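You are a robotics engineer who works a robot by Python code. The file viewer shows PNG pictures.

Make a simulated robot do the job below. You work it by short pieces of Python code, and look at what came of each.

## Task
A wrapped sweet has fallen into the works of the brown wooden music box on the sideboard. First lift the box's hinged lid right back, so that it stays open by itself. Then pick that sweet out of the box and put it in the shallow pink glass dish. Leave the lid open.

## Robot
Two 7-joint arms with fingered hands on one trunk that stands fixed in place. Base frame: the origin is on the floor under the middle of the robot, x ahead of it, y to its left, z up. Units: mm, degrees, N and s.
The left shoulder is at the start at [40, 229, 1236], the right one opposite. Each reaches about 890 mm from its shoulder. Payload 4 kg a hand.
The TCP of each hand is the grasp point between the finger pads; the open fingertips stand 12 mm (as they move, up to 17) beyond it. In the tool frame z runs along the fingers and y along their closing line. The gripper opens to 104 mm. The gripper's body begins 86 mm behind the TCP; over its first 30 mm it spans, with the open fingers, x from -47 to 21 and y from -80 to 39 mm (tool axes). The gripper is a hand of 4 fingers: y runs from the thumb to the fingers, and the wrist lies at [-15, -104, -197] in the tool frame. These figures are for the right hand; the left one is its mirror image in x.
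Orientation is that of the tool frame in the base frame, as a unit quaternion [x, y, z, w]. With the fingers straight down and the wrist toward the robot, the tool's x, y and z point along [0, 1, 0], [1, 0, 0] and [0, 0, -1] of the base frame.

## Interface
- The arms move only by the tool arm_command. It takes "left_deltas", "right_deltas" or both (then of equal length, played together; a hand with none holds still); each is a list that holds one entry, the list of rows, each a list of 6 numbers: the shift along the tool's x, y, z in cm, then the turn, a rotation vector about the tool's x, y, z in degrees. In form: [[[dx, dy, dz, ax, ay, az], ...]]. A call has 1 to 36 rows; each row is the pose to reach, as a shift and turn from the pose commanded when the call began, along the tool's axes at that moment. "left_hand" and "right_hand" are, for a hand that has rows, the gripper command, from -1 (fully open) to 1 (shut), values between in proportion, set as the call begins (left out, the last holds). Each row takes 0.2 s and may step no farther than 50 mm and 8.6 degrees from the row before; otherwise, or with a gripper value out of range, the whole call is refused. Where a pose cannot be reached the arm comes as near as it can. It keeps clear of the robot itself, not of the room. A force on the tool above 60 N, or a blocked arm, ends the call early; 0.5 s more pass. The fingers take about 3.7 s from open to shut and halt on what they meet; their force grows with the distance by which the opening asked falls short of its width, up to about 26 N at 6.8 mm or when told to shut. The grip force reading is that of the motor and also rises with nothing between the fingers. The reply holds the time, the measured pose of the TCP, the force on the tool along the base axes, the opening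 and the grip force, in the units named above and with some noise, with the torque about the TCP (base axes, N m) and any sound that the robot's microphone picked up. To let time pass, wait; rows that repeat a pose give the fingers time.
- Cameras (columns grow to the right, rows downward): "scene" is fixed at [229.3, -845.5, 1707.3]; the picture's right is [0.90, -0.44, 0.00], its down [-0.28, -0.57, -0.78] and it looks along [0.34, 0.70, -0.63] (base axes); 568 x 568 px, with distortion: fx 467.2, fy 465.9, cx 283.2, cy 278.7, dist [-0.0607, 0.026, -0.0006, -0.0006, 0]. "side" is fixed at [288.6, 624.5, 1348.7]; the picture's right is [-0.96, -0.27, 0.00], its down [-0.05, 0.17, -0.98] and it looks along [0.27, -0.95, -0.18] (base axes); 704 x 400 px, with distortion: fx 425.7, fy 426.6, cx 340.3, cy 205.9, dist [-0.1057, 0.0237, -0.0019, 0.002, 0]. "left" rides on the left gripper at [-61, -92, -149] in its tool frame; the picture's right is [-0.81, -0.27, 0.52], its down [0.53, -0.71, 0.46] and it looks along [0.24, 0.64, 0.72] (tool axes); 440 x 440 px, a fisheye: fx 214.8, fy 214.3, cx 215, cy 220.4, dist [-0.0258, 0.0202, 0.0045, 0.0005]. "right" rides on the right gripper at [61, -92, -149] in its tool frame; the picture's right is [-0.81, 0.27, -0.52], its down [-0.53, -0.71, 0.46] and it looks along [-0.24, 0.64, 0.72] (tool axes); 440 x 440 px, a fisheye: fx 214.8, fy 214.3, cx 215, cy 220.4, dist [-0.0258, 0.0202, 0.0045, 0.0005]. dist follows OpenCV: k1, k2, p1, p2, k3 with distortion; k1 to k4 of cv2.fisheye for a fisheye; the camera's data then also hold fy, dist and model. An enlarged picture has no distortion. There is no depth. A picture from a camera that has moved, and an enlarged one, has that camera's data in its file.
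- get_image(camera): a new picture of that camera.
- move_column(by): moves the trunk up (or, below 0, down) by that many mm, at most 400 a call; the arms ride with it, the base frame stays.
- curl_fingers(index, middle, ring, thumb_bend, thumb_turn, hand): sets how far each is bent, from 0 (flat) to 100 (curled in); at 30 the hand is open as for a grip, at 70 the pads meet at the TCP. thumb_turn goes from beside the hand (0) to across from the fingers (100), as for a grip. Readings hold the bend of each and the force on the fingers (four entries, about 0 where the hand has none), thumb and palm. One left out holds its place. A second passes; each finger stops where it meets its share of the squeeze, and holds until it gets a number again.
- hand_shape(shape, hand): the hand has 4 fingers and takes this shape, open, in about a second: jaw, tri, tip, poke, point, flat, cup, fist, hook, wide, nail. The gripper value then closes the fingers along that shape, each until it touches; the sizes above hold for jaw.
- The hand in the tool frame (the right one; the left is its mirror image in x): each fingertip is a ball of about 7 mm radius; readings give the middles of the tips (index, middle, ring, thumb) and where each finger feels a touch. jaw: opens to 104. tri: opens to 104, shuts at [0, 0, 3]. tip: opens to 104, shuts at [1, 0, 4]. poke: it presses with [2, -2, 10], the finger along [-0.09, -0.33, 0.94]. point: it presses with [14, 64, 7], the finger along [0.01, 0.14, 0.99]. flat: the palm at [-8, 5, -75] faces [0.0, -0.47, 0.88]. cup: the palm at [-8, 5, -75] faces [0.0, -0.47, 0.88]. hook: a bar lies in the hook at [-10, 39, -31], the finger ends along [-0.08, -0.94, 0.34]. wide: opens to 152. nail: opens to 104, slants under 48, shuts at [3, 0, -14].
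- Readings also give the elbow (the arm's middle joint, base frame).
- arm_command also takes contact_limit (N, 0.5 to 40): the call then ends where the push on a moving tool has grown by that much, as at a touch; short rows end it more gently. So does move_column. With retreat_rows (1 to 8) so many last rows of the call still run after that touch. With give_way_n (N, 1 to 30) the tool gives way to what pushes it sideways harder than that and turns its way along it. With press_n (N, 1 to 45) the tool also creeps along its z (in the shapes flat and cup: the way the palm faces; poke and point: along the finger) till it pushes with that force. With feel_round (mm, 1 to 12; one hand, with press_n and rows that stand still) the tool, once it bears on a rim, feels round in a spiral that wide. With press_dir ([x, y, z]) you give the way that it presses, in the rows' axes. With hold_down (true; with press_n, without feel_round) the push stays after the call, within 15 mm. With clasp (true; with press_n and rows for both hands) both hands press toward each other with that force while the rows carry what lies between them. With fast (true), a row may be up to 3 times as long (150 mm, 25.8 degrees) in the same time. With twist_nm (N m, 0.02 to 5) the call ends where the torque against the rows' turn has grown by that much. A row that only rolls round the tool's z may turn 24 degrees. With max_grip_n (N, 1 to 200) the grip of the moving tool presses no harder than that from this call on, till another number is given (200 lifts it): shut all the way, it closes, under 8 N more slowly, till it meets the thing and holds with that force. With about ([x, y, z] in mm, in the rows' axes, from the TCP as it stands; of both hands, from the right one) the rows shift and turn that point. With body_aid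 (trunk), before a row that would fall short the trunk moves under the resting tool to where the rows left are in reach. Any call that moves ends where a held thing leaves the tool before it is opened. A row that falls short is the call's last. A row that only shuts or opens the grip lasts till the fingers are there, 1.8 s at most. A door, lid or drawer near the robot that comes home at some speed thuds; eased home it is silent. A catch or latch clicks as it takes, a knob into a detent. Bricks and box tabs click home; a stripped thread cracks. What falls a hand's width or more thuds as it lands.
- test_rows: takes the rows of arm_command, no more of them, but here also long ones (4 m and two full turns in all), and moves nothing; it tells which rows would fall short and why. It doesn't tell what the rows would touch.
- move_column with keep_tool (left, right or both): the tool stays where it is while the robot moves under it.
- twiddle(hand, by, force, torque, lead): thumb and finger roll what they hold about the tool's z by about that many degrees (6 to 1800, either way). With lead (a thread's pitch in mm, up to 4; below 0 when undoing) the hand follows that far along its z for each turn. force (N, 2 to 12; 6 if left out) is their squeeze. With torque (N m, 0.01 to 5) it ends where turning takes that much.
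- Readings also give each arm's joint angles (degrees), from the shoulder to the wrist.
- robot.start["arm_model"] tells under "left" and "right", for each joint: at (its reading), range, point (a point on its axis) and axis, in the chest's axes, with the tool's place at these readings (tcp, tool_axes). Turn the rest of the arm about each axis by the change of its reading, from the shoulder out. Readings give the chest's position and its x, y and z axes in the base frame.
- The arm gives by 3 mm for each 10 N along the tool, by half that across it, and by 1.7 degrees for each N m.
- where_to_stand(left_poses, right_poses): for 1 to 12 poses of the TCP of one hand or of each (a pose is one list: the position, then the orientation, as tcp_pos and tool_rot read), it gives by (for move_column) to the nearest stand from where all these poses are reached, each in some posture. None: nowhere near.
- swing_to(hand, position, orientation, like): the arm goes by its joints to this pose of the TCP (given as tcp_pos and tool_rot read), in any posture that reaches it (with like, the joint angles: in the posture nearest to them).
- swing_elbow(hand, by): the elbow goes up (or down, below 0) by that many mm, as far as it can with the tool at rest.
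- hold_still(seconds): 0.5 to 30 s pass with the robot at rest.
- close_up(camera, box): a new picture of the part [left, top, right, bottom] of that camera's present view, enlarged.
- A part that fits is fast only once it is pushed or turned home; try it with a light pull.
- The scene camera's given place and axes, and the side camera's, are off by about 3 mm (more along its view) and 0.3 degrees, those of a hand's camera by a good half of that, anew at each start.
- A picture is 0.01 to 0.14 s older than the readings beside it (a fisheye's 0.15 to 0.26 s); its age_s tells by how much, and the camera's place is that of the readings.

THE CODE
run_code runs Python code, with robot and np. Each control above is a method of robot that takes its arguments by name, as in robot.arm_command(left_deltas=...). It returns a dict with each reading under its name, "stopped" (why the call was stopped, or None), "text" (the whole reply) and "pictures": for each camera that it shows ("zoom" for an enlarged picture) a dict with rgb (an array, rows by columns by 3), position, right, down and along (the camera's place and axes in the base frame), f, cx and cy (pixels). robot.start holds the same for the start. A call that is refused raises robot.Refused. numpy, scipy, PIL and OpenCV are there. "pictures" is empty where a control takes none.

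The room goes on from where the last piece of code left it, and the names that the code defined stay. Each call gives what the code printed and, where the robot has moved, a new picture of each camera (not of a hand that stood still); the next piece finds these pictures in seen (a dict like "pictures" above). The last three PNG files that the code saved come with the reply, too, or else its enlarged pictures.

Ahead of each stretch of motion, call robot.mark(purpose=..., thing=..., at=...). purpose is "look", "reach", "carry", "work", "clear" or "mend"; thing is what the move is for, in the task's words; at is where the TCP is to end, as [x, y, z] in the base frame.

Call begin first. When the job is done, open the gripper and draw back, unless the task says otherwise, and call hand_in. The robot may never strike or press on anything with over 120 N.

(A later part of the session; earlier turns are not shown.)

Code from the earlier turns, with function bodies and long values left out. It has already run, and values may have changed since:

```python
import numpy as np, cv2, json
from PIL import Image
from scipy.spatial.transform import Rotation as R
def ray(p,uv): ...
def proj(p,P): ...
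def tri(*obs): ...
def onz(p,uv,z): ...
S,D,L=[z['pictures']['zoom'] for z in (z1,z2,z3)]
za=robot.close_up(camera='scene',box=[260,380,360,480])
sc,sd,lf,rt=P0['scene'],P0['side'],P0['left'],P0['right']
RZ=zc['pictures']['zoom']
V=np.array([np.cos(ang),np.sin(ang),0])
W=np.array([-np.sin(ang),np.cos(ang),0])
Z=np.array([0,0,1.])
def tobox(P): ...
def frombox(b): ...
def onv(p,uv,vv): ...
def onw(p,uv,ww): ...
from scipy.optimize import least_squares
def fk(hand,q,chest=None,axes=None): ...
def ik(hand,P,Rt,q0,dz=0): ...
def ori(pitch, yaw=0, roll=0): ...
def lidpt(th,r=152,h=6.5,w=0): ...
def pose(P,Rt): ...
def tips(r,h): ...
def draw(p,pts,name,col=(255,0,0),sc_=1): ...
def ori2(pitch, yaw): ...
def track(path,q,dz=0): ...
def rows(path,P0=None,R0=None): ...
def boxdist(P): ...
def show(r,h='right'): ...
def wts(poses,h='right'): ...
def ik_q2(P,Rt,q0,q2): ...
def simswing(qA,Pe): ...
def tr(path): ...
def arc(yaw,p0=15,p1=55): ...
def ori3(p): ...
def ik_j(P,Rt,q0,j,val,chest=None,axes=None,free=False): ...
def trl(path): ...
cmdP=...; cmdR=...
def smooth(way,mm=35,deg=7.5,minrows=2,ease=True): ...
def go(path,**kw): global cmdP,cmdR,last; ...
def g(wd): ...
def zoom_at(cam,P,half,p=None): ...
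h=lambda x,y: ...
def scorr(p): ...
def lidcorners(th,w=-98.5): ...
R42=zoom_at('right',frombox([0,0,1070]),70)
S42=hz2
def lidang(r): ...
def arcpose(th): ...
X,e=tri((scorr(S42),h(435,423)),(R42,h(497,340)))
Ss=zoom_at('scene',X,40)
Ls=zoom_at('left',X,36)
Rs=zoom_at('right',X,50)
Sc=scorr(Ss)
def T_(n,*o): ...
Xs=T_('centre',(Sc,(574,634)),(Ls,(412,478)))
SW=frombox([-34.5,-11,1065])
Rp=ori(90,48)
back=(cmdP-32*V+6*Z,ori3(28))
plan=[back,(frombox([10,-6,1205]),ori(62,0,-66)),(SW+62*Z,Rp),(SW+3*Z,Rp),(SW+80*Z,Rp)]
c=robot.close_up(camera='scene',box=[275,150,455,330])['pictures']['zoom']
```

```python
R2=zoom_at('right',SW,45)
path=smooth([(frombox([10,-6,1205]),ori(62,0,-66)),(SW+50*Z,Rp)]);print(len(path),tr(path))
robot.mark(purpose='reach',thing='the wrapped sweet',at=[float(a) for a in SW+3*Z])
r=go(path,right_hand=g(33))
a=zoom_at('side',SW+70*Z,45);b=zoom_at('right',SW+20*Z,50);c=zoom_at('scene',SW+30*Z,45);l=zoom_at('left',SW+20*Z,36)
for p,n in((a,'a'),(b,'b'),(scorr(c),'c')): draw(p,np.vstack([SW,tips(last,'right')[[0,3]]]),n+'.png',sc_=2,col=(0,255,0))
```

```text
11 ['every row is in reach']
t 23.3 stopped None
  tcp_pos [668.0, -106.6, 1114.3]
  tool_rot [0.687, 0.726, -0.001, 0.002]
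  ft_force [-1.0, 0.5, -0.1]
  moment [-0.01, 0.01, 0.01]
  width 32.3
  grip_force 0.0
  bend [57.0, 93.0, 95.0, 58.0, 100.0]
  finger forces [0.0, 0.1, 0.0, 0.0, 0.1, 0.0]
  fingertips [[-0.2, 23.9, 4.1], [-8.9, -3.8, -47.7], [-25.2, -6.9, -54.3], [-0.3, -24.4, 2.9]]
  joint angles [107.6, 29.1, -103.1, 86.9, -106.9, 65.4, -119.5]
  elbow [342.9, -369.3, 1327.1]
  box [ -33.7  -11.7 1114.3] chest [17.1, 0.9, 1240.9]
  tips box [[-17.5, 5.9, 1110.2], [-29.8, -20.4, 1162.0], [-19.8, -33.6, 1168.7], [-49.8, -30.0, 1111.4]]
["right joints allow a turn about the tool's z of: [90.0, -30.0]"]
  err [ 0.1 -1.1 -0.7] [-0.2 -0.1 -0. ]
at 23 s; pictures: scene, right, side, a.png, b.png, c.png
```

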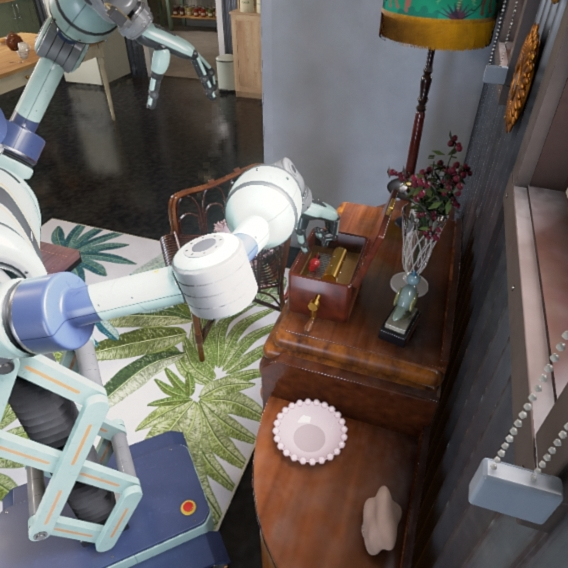

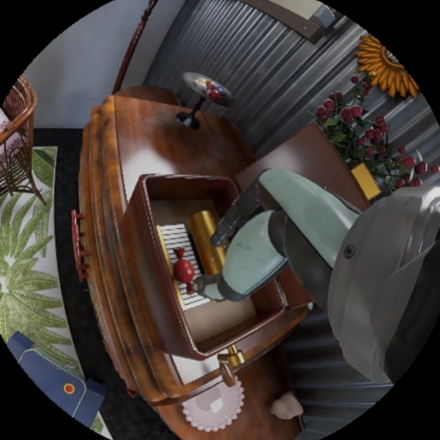

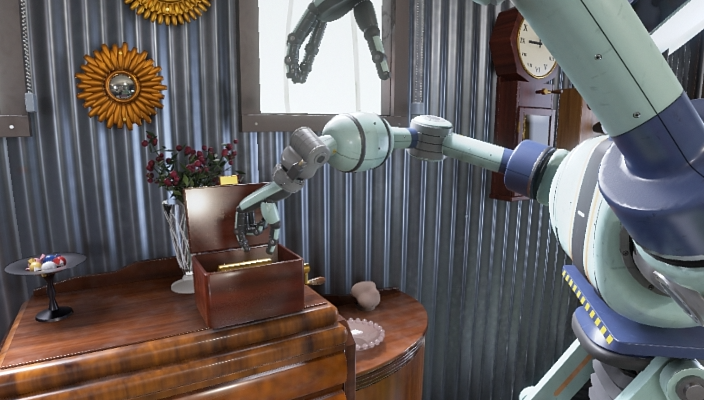

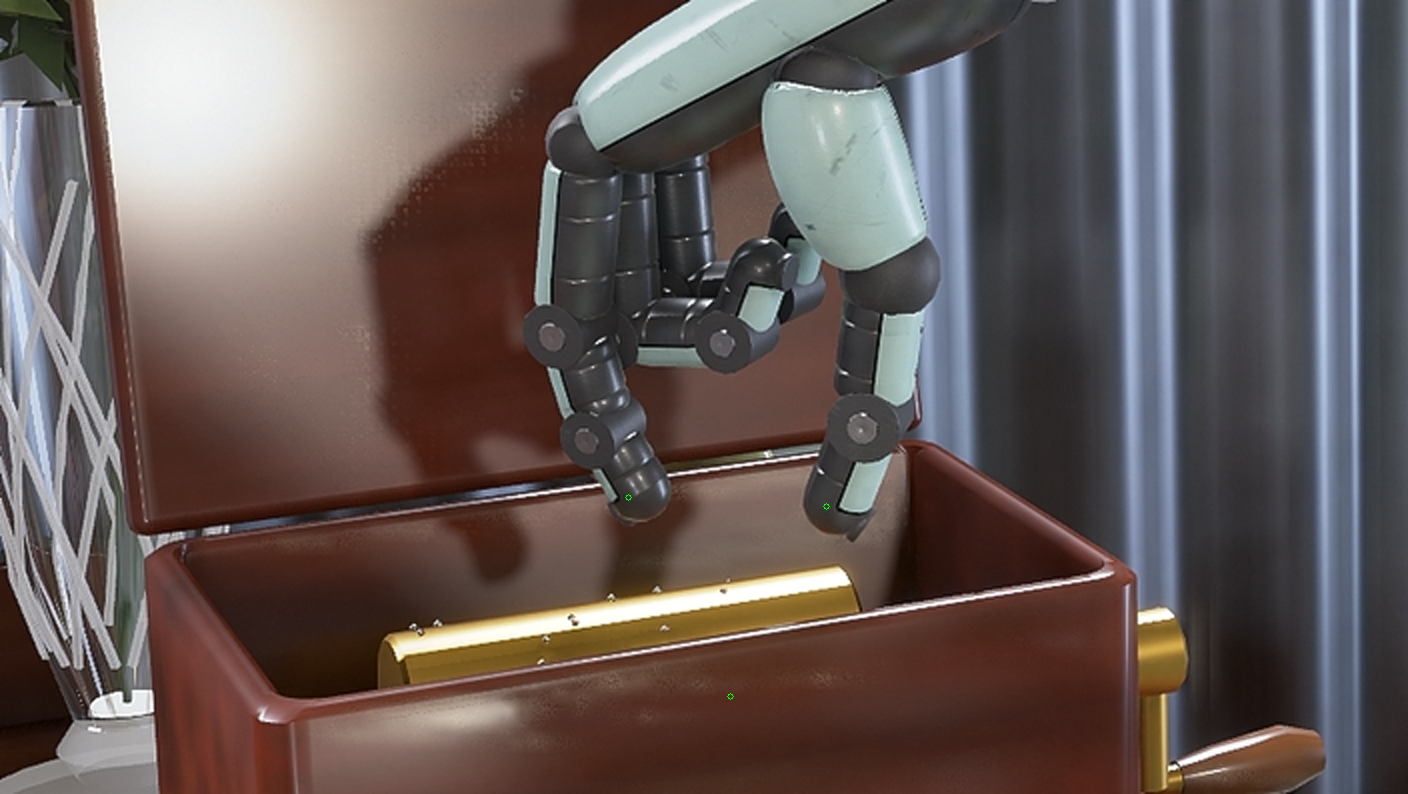

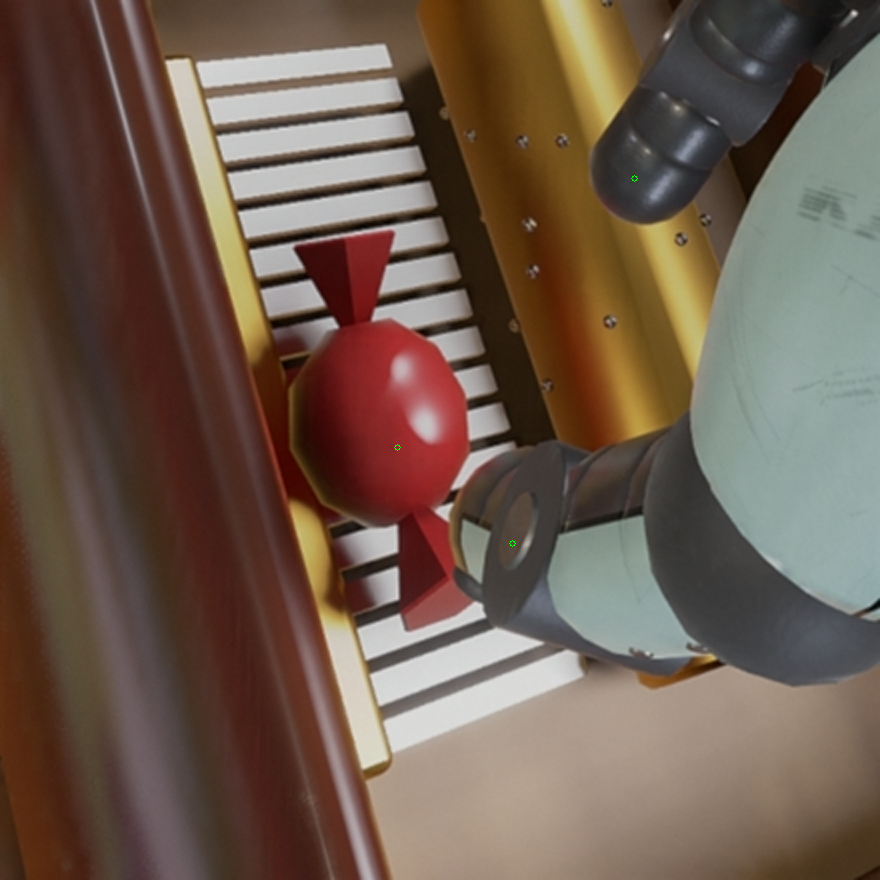

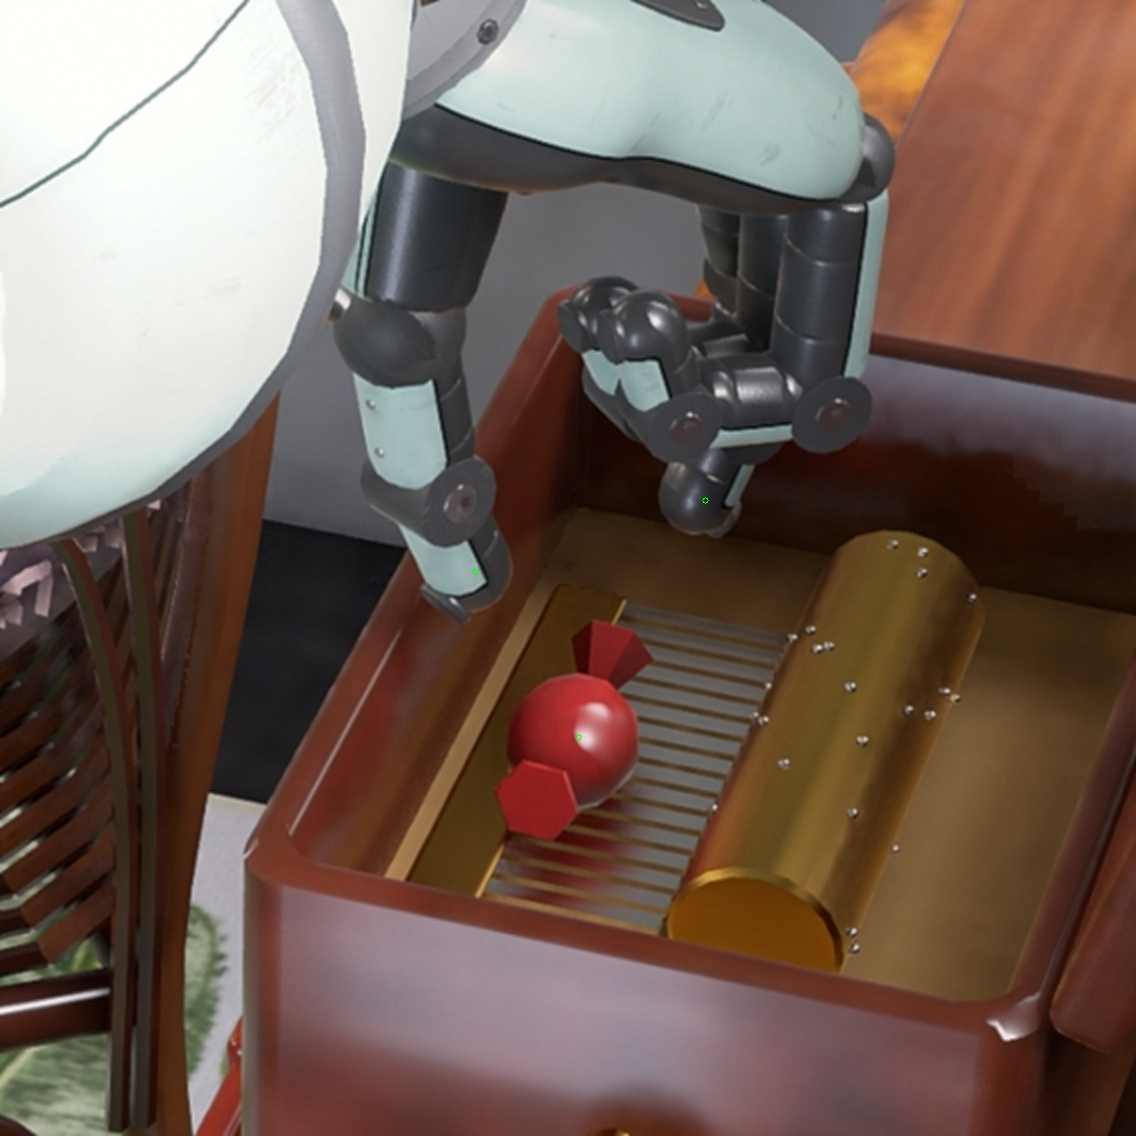

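```python
Cc=scorr(c)
Xs=T_('centre',(Cc,(573,740)),(b,(378,422)),(Ls,(412,478)))
T_('centre hand+left',(b,(378,422)),(Ls,(412,478)))
T_('centre hand+scene',(b,(378,422)),(Cc,(573,740)))
T_('index',(b,(644,168)),(Cc,(699,494)));print(tobox(tips(last,'right')[0]))
T_('left end',(b,(346,243)),(Ls,(322,462)),(Cc,(612,657)))
T_('right end',(b,(445,600)),(Ls,(511,476)),(Cc,(537,800)))
T_('comb tip L',(b,(386,45)),(Ls,(223,406)),(Cc,(791,635)))
T_('comb tip R',(b,(584,676)),(Ls,(606,427)))
for uv in [(150,5),(265,430),(388,875)]: print('inner rim',tobox(onz(b,h(*uv),1092.5)))
for uv in [(292,828),(400,625)]: print('inner rim scene',tobox(onz(Cc,h(*uv),1093)))
Image.fromarray(cv2.resize(R2['rgb'],None,fx=2,fy=2,interpolation=cv2.INTER_CUBIC)).save('a.png')
draw(l,np.vstack([SW,tips(last,'right')[[0,3]]]),'b.png',sc_=2,col=(0,255,0))
```

```text
centre [ -35.1   -9.6 1063.3] [0.5 2.6 2.5]
centre hand+left [ -15.5   -1.5 1027.7] [1.1 1.1]
centre hand+scene [ -35.5   -7.4 1062.2] [0.9 0.9]
index [ -18.1    5.7 1112.2] [0.8 0.8]
[ -17.5    5.9 1110.2]
left end [ -34.1   13.5 1066.8] [3.2 2.9 0.8]
right end [ -34.9  -33.9 1066.9] [2.6 2.7 0.7]
comb tip L [  -9.1   49.4 1052.6] [1.9 2.  0.1]
comb tip R [   5.2  -47.1 1027.8] [0.7 0.7]
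inner rim [ -63.2   42.7 1092.5]
inner rim [ -63.7   -9.4 1092.5]
inner rim [ -63.8  -55.5 1092.5]
inner rim scene [ -64.5  -88.  1093. ]
inner rim scene [ -64.6  -25.3 1093. ]
at 23 s; pictures: a.png, b.png
```

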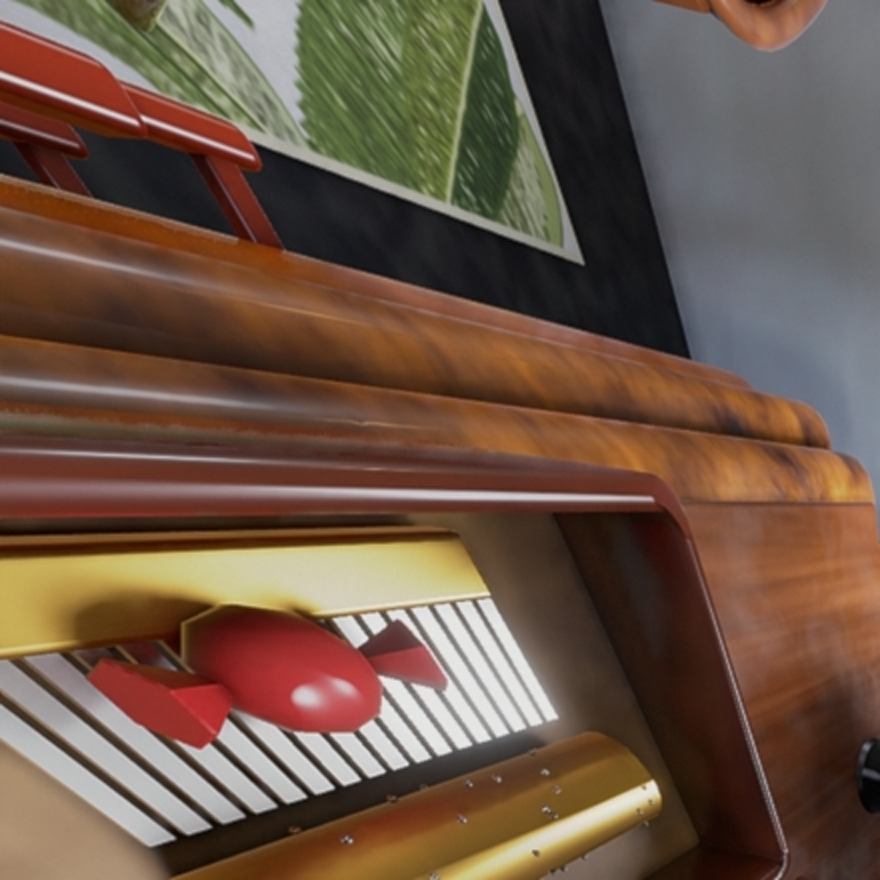

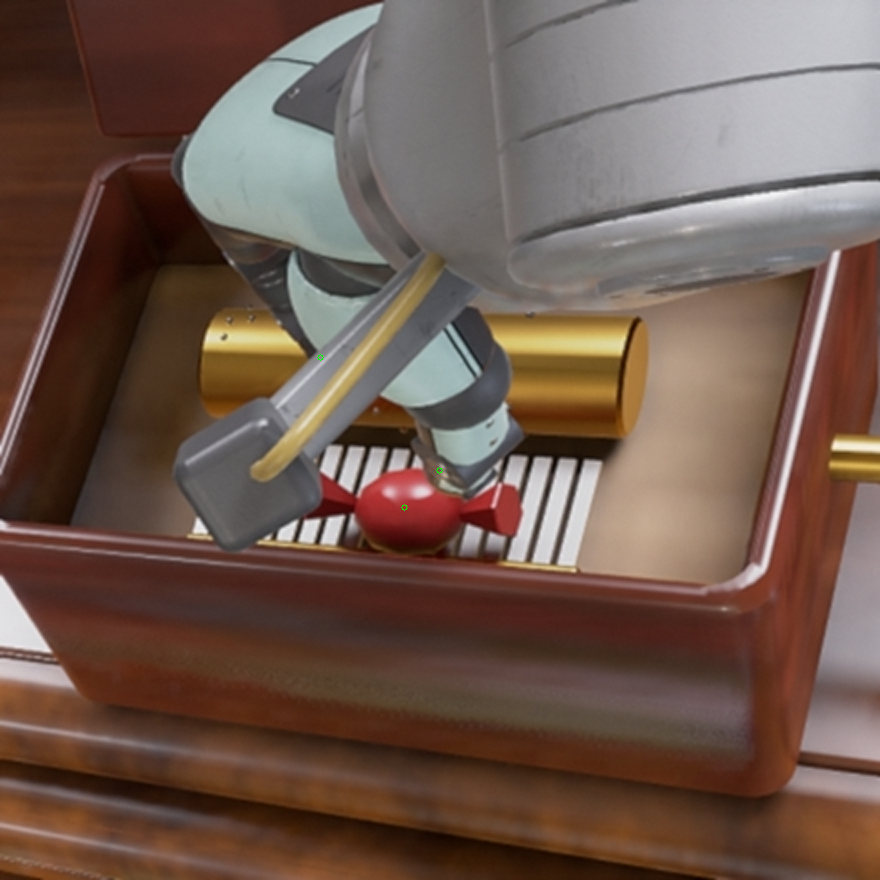

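```python
T_('centre R2+b',(b,(378,422)),(R2,(287,668)))
T_('centre R2+b+scene',(b,(378,422)),(R2,(287,668)),(Cc,(573,740)))
Rk=ori(90,53)@R.from_euler('y',9,degrees=True).as_matrix()
print('z axis in box',Rk[:,2]@V,Rk[:,2]@W)
assert Rk[:,2]@V<0
SW=frombox([-34.8,-7.5,1063])
Pk=SW-3.5*Rk[:,2]
path=smooth([(Pk-24*Rk[:,2],Rk),(Pk,Rk)],mm=7,deg=4);print(len(path),tr(path))
r=go(path,contact_limit=3)
b=zoom_at('right',SW,40);c=zoom_at('scene',SW+15*Z,40)
for p,n in((b,'b'),(scorr(c),'c')): draw(p,np.vstack([SW,tips(last,'right')[[0,3]]]),n+'.png',sc_=2,col=(0,255,0))
```

```text
centre R2+b [ -34.2   -6.7 1061.6] [0.1 0.1]
centre R2+b+scene [ -35.1   -7.3 1062.3] [0.5 0.8 1.3]
z axis in box -0.12493411877638012 0.09414461119996488
9 ['every row is in reach']
t 25.8 stopped None
  tcp_pos [670.7, -103.8, 1063.2]
  tool_rot [0.653, 0.754, 0.048, -0.056]
  ft_force [0.6, 0.0, 0.0]
  moment [0.0, 0.0, -0.01]
  width 32.3
  grip_force 0.1
  bend [57.0, 93.0, 95.0, 58.0, 100.0]
  finger forces [0.0, 0.0, 0.1, 0.0, 0.1, 0.0]
  fingertips [[-0.2, 23.9, 4.1], [-8.9, -3.8, -47.7], [-25.2, -6.9, -54.3], [-0.3, -24.4, 2.9]]
  joint angles [100.1, 33.5, -101.2, 87.1, -106.4, 54.0, -123.8]
  elbow [342.2, -392.6, 1284.0]
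  box [ -33.7   -7.8 1063.2] chest [17.2, 0.9, 1240.9]
  tips box [[-19.7, 11.5, 1059.1], [-23.4, -20.3, 1109.1], [-11.6, -33.1, 1113.2], [-48.5, -27.2, 1060.3]]
["right joints allow a turn about the tool's z of: [100.0, -20.0]"]
  err [ 0.5 -0.4 -3.3] [-0.5 -0.   0. ]
at 26 s; pictures: scene, right, side, b.png, c.png
```

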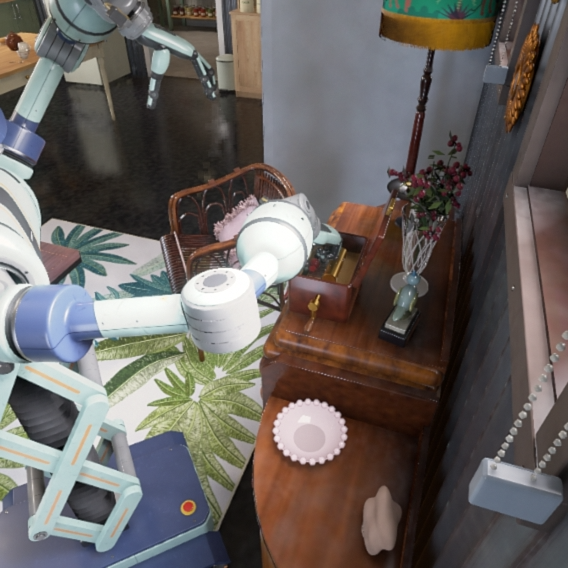

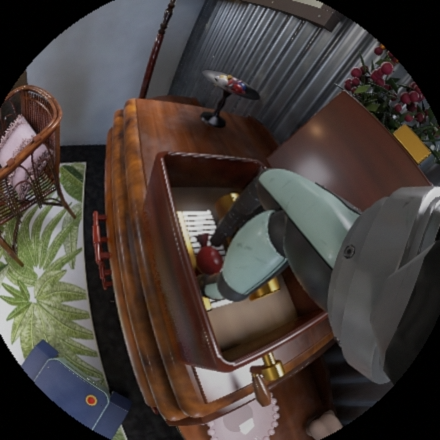

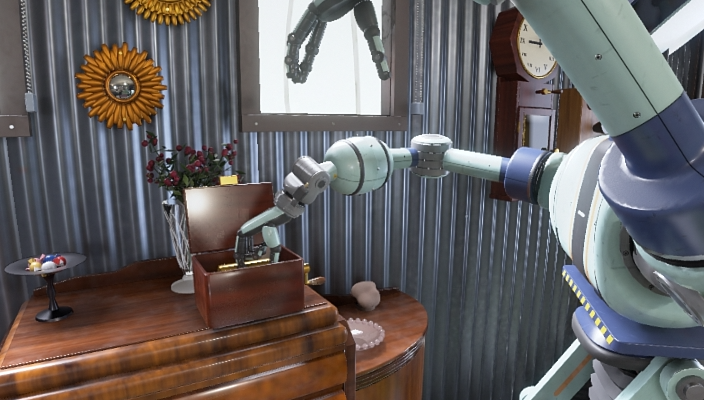

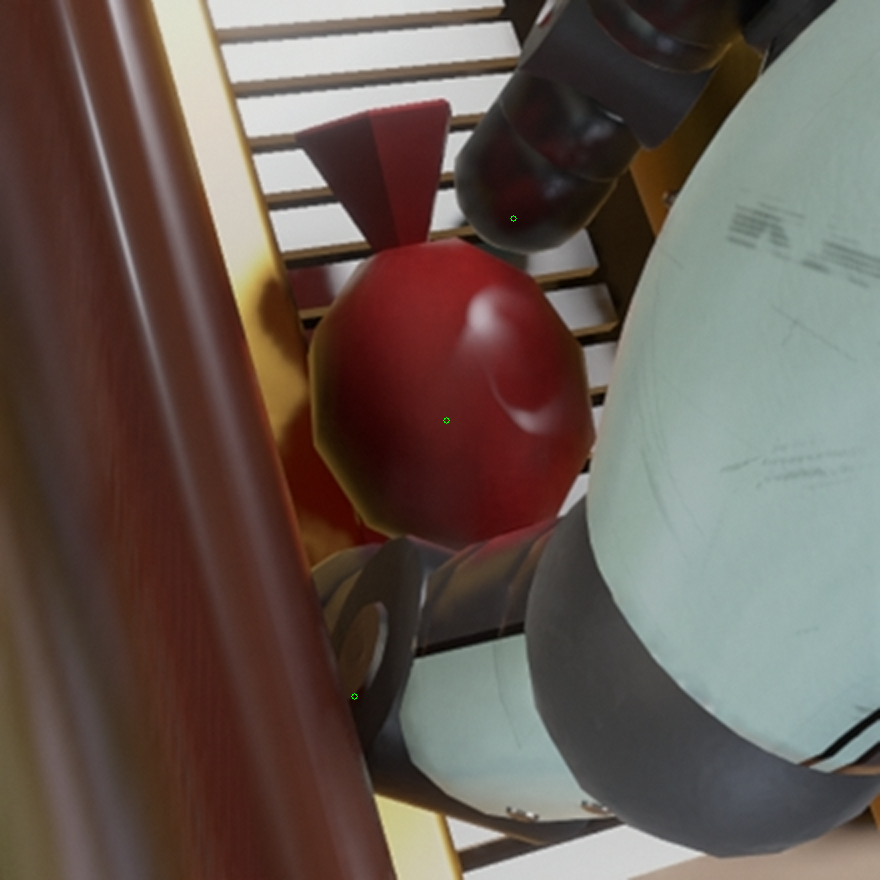

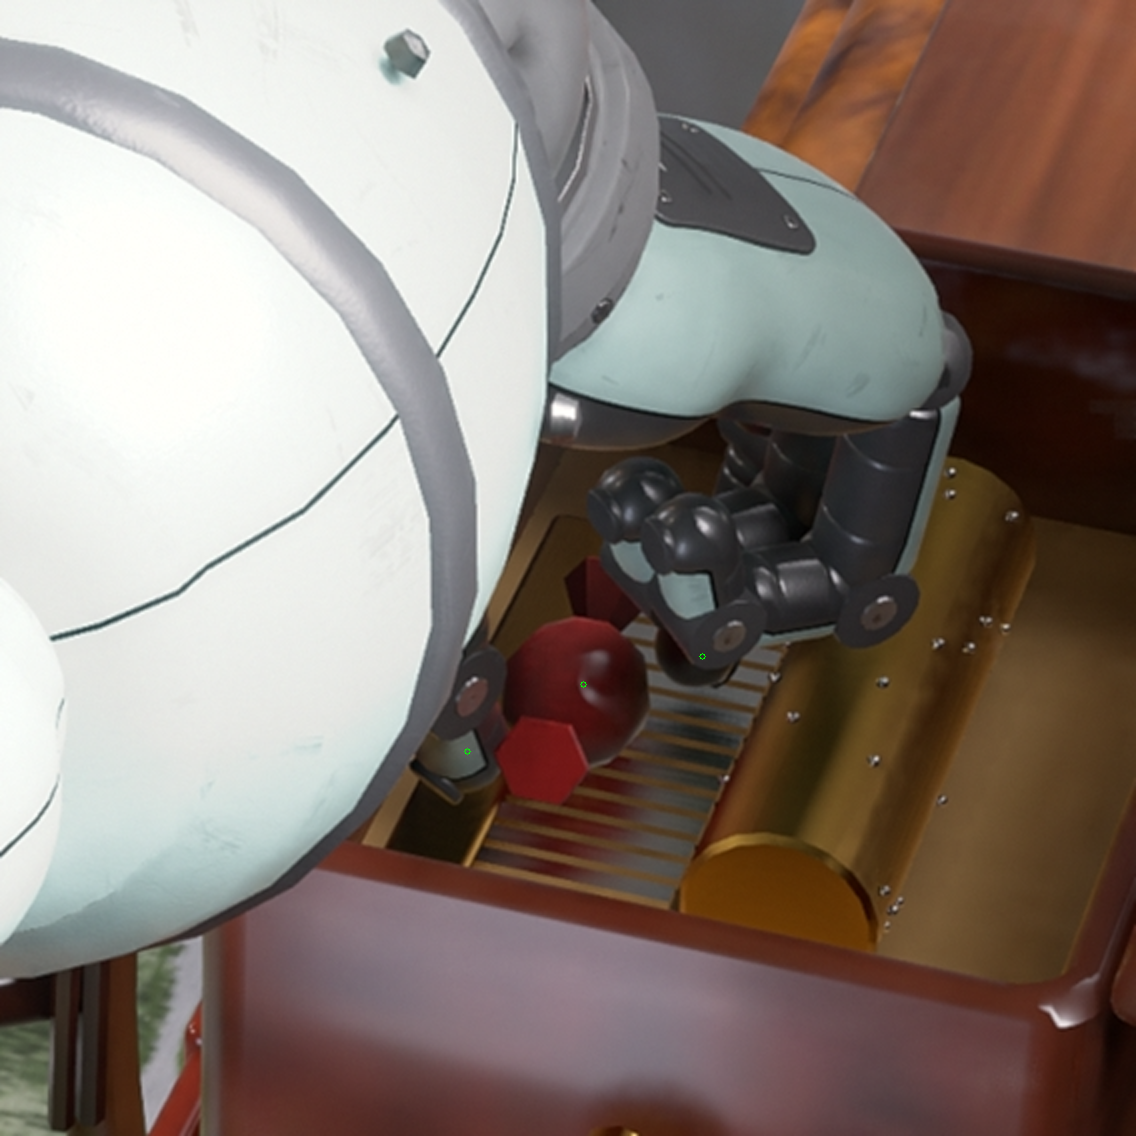

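```python
r=go([(cmdP,cmdR)]*4,right_hand=1,max_grip_n=5)
b=zoom_at('right',SW,40);c=zoom_at('scene',SW+15*Z,40)
for p,n in((b,'b'),(scorr(c),'c')): draw(p,np.vstack([SW,tips(last,'right')[[0,3]]]),n+'.png',sc_=2,col=(0,255,0))
```

```text
t 27.8 stopped None
  tcp_pos [670.6, -104.0, 1063.5]
  tool_rot [0.653, 0.754, 0.048, -0.056]
  ft_force [-0.1, -0.6, 0.3]
  moment [0.03, -0.01, 0.0]
  width 24.4
  grip_force 4.7
  bend [61.0, 99.0, 100.0, 61.0, 100.0]
  finger forces [3.6, 0.0, 0.0, 0.0, 3.8, 0.0]
  fingertips [[0.1, 18.0, 3.3], [-8.5, -3.2, -55.8], [-25.0, -6.1, -62.8], [0.1, -19.0, 3.0]]
  joint angles [100.1, 33.5, -101.2, 87.1, -106.3, 54.0, -123.8]
  elbow [342.2, -392.6, 1284.0]
  box [ -33.7   -8.  1063.5] chest [17.1, 0.9, 1240.9]
  tips box [[-23.3, 6.7, 1060.2], [-22.3, -20.5, 1117.4], [-10.2, -33.3, 1121.9], [-45.5, -22.9, 1060.6]]
['right_touch: [[1.5, 12.8, 2.8], -, -, [1.4, -12.9, 4.0]]', "right joints allow a turn about the tool's z of: [100.0, -20.0]"]
  err [ 0.4 -0.6 -3. ] [-0.5 -0.   0. ]
at 28 s; pictures: scene, right, side, b.png, c.png
```

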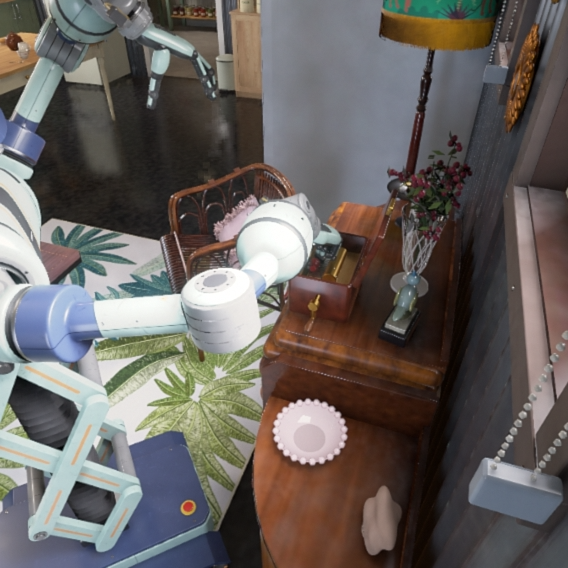

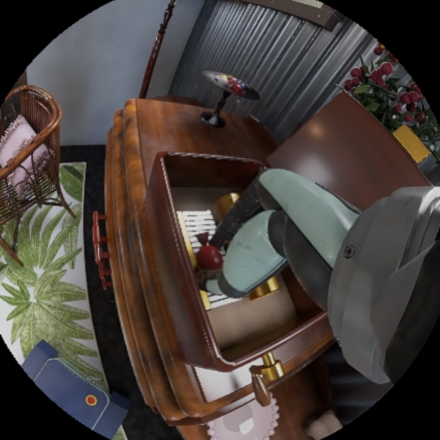

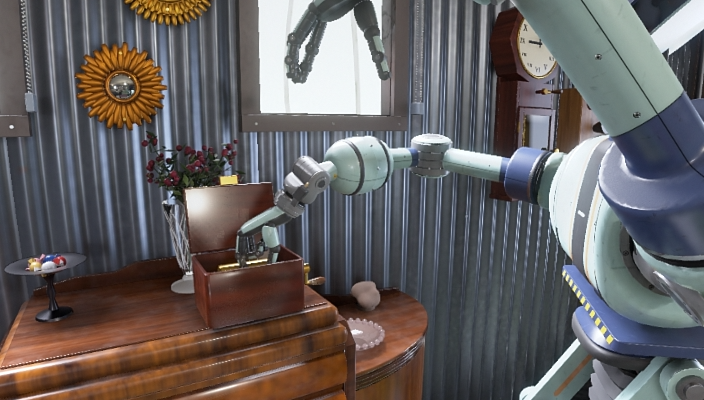

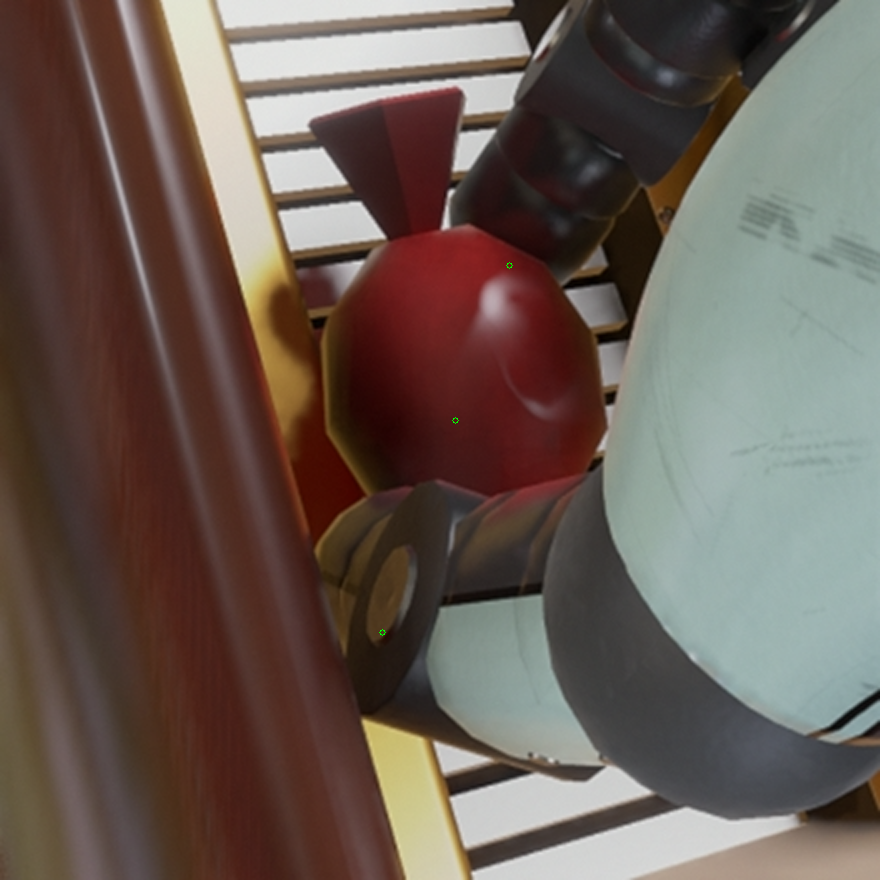

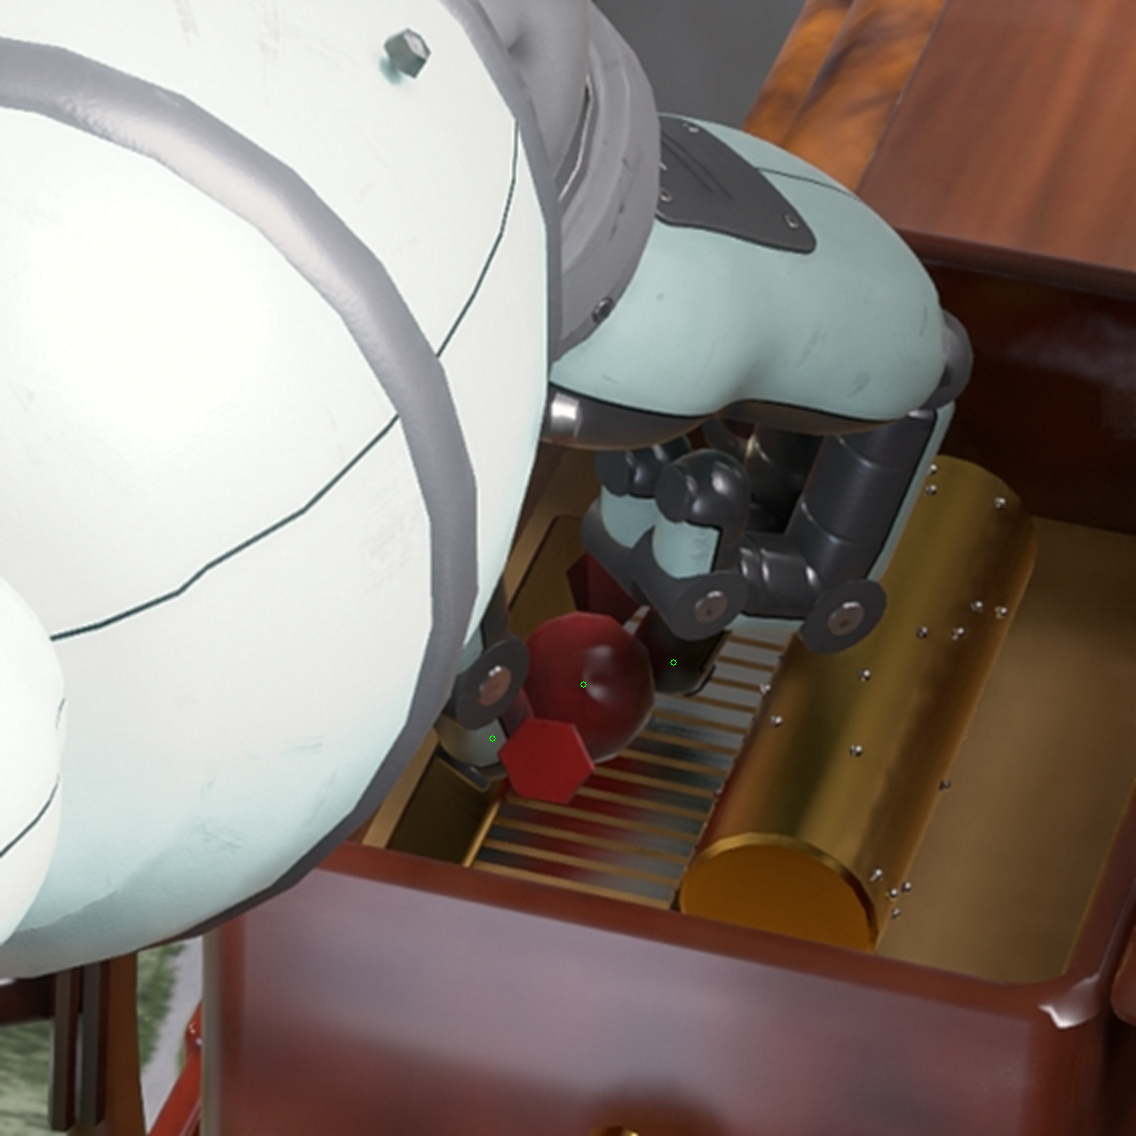

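```python
DP=np.array([533,-358,820.])
Ds=zoom_at('scene',DP,75);Dl=zoom_at('left',DP,36);Dd=zoom_at('side',DP,40)
for p,n in((Ds,'a'),(Dl,'b'),(Dd,'c')): Image.fromarray(cv2.resize(p['rgb'],None,fx=2,fy=2,interpolation=cv2.INTER_CUBIC)).save(n+'.png')
print('crank end',tobox(tri((scorr(S),(168,535)),(D,(537,207)),(L,(377,264)),(RZ,(233,424)))[0]))
print('top corner',tobox(tri((scorr(S),(85,530)),(D,(543,271)),(L,(335,329)),(RZ,(158,430)))[0]))
```

```text
crank end [  -3.5 -176.3 1011.4]
top corner [ -55.7 -155.7  978.6]
at 28 s; pictures: a.png, b.png, c.png
```

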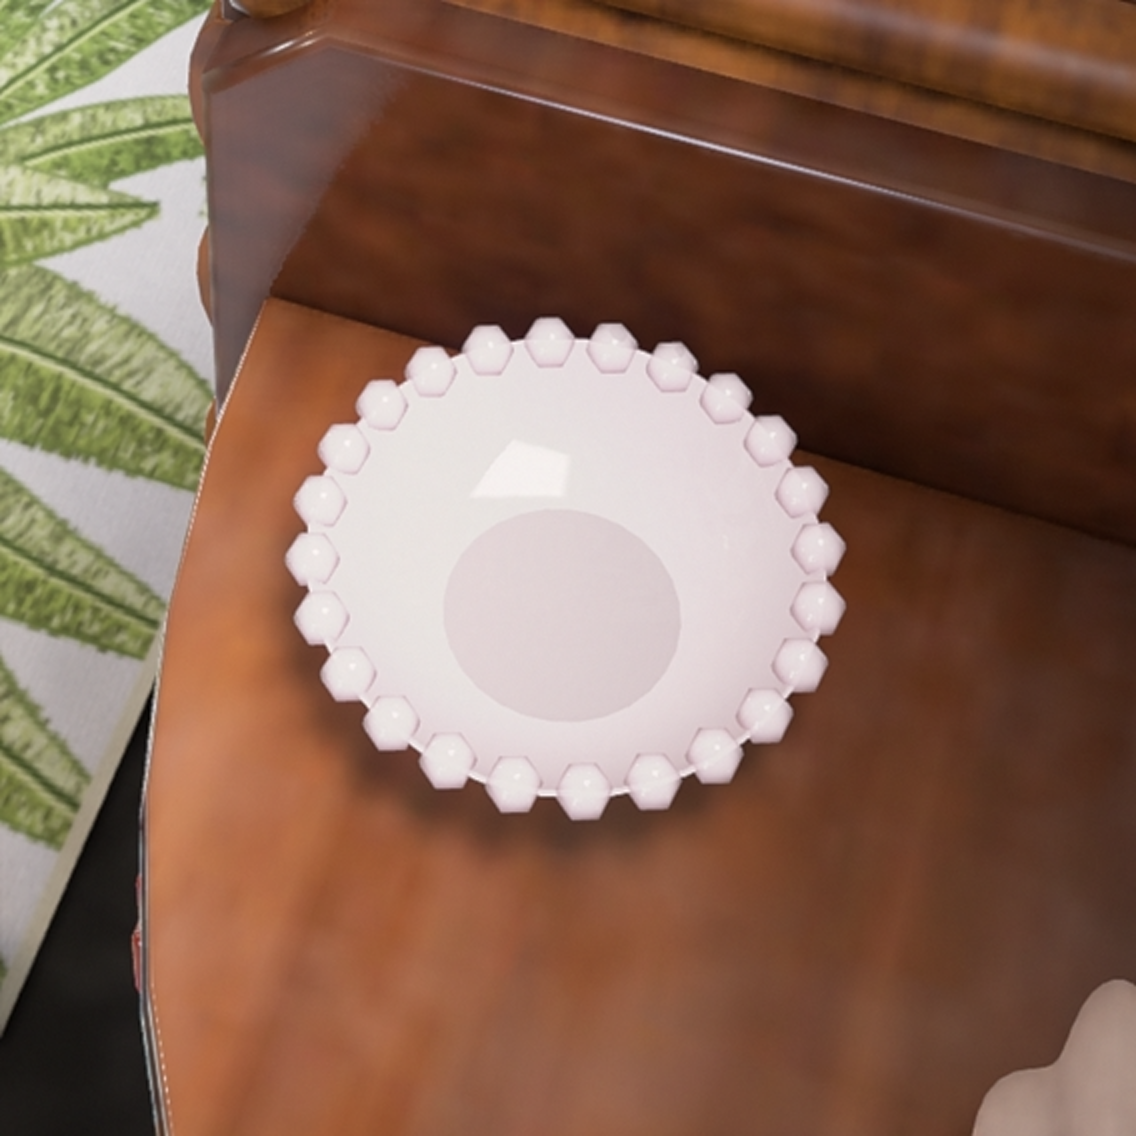

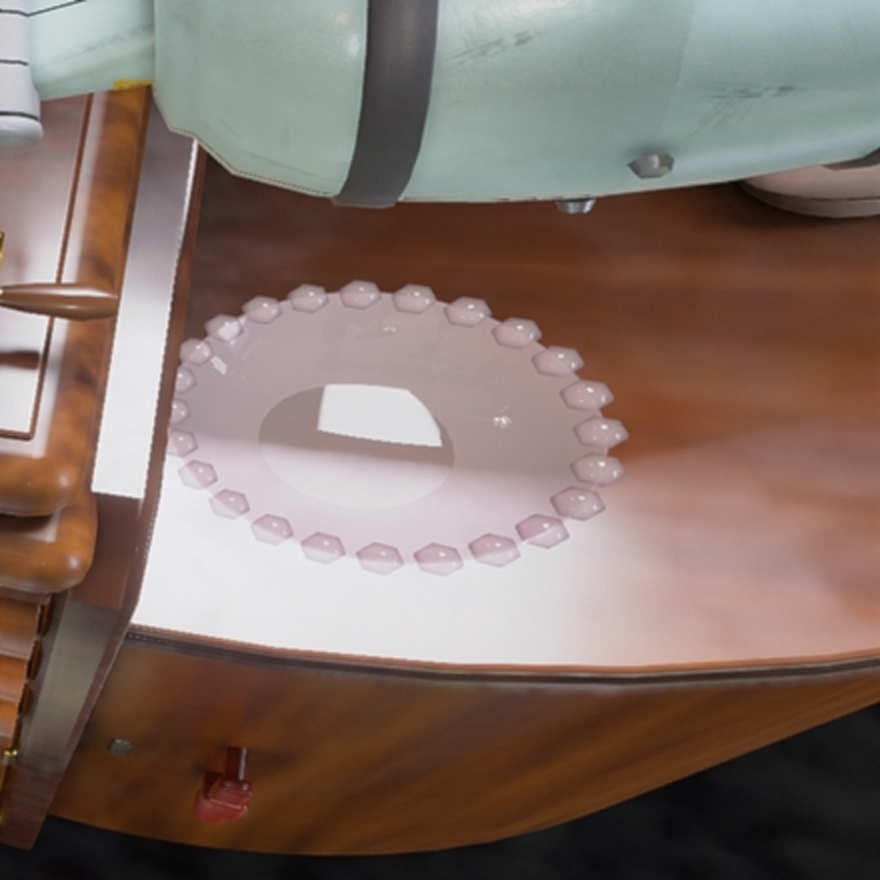

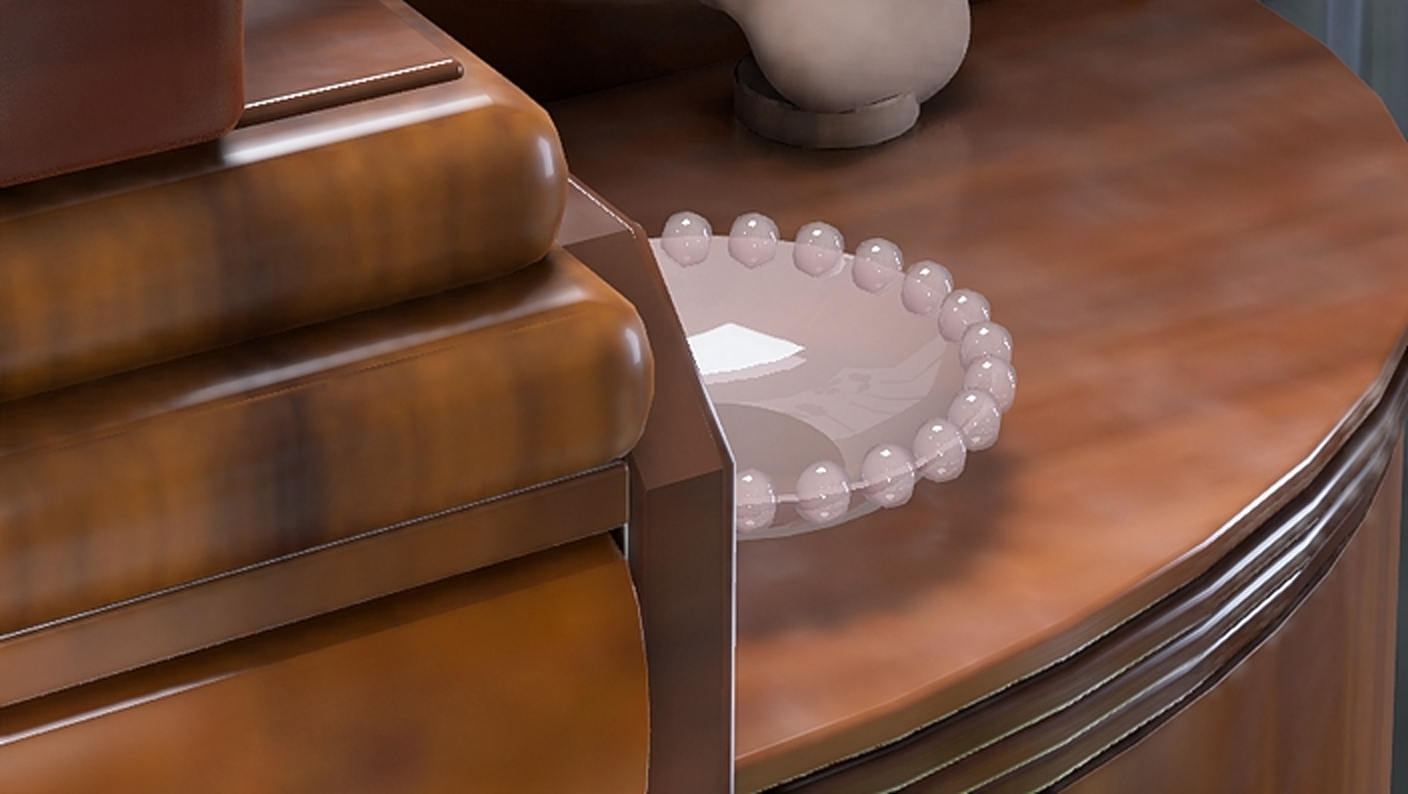

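```python
Dc=scorr(Ds)
Xf=T_('floor',(Dc,(562,614)),(Dl,(356,446)));print(Xf)
Xr=T_('rim',(Dc,(565,562)),(Dl,(381,422)));print(Xr)
T_('ledge corner',(Dc,(322,40)),(Dl,(141,498)),(Dd,(637,228)))
T_('shelf corner',(Dc,(270,296)),(Dl,(131,625)))
print('rim radius',253/2/Dc['f']*((Xr-Dc['position'])@Dc['along']),'floor radius',118/2/Dc['f']*((Xr-Dc['position'])@Dc['along']))
# fit circles with the three cameras
def fitc(obs,x0):
    def f(x):
        return [np.linalg.norm(onz(p,h(*uv),x[2])[:2]-x[:2])-x[3] for p,uvs in obs for uv in uvs]
    s=least_squares(f,x0);return s.x,np.abs(s.fun).max()
print(fitc([(Dc,[(549,341),(727,397),(819,547),(765,714),(584,791),(391,722),(311,559),(382,404)]),(Dl,[(360,293),(517,332),(602,432),(543,531),(380,557),(230,503),(196,351)]),(Dd,[(686,238),(819,249),(927,287),(988,381),(888,475),(750,500)])],[*Xr,70]))
print(fitc([(Dc,[(562,509),(680,614),(562,721),(444,614)]),(Dl,[(260,440),(454,460),(360,508),(330,384)]),(Dd,[(730,404),(800,420),(848,462)])],[*Xf,33]))
```

```text
floor [  44.4 -287.9  804.2] [0.4 0.4]
[ 528.8 -357.6  804.2]
rim [  44.7 -290.5  834.6] [0.2 0.2]
[ 527.2 -359.7  834.6]
ledge corner [ -56.6 -202.6  929.4] [3.5 3.  0.7]
shelf corner [ -75.7 -211.   806.6] [0.1 0.1]
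rim radius 72.73549013304567 floor radius 33.924062591697194
(array([ 530.5, -356.7,  831.2,   73.3]), np.float64(3.0044190460992155))
(array([ 530.4, -356.6,  800.7,   34.8]), np.float64(2.683088451497568))
at 28 s; pictures: none, as the robot has not moved
```

```python
Rd=ori(90,50)
up=(cmdP-62*Rk[:,2],Rk)
way=[(frombox([-10,-125,1160]),ori(90,52)),(frombox([35,-275,1090]),Rd),(frombox([44,-294,980]),Rd),(frombox([44,-291,850]),Rd)]
t=tr([up]+way+[(frombox([44,-290,812]),Rd)]);print(t)
assert t==['every row is in reach']
robot.mark(purpose='carry',thing='the wrapped sweet',at=[float(a) for a in frombox([44,-290,820])])
r=go([(cmdP-s*Rk[:,2],Rk) for s in (4,12,22,34,48,62)])
if r['stopped'] is None and 22<r['right_width']<27:
    path=smooth(way,mm=32);t=tr(path);print(len(path),t)
    if t==['every row is in reach']: r=go(path)
b=zoom_at('right',cmdP-20*Z,70);c=zoom_at('scene',cmdP,60);a=zoom_at('side',cmdP,40)
for p,n in((a,'a'),(b,'b'),(scorr(c),'c')): draw(p,np.vstack([Xf,tips(last,'right')[[0,3]]]),n+'.png',sc_=2,col=(0,255,0))
```

```text
['every row is in reach']
t 29.4 stopped None
  tcp_pos [670.7, -114.6, 1125.6]
  tool_rot [0.653, 0.754, 0.048, -0.056]
  ft_force [-0.7, 0.0, 0.7]
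  moment [0.0, -0.02, -0.03]
  width 24.4
  grip_force 4.7
  bend [61.0, 100.0, 100.0, 61.0, 100.0]
  finger forces [3.7, 0.1, 0.0, 0.0, 3.8, 0.1]
  fingertips [[0.1, 18.0, 3.3], [-9.2, -1.5, -56.0], [-24.5, -4.9, -64.3], [0.1, -19.0, 3.0]]
  joint angles [105.7, 34.0, -99.4, 85.4, -99.4, 58.3, -128.8]
  elbow [333.6, -398.6, 1311.2]
  box [ -26.1  -15.5 1125.6] chest [17.7, 0.5, 1239.6]
  tips box [[-15.8, -0.8, 1122.3], [-13.1, -27.1, 1179.6], [-2.1, -39.6, 1185.6], [-38.0, -30.3, 1122.7]]
['right_touch: [[1.4, 12.6, 3.2], -, -, [0.8, -13.8, 4.3]]', "right joints allow a turn about the tool's z of: [100.0, -20.0]"]
  err [-0.9 -1.6 -2.1] [-0.5 -0.   0. ]
18 ['every row is in reach']
t 33.4 stopped None
  tcp_pos [529.5, -362.0, 851.1]
  tool_rot [0.674, 0.739, -0.001, 0.003]
  ft_force [-0.7, 0.4, 0.4]
  moment [0.0, -0.02, 0.03]
  width 22.8
  grip_force 5.2
  bend [61.0, 100.0, 100.0, 62.0, 100.0]
  finger forces [4.1, 0.0, 0.1, 0.0, 4.0, 0.1]
  fingertips [[0.4, 19.0, 3.8], [-9.2, -1.5, -56.0], [-24.5, -4.9, -64.3], [0.1, -19.0, 3.0]]
  joint angles [83.8, 69.1, -115.4, 106.2, -141.0, 35.0, -117.3]
  elbow [189.1, -542.8, 1206.8]
  box [  48.  -290.5  851.1] chest [17.0, -0.7, 1241.9]
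  tips box [[59.9, -275.7, 847.3], [53.8, -297.5, 907.1], [63.3, -309.9, 915.5], [35.8, -305.0, 848.1]]
['right_touch: [[0.7, 14.2, 2.1], -, -, [1.0, -14.3, 3.8]]', "right joints allow a turn about the tool's z of: [330.0, -10.0]"]
  err [ 3.2 -2.5  1.1] [-0.3 -0.2  0.1]
at 33 s; pictures: scene, right, side, a.png, b.png, c.png
```

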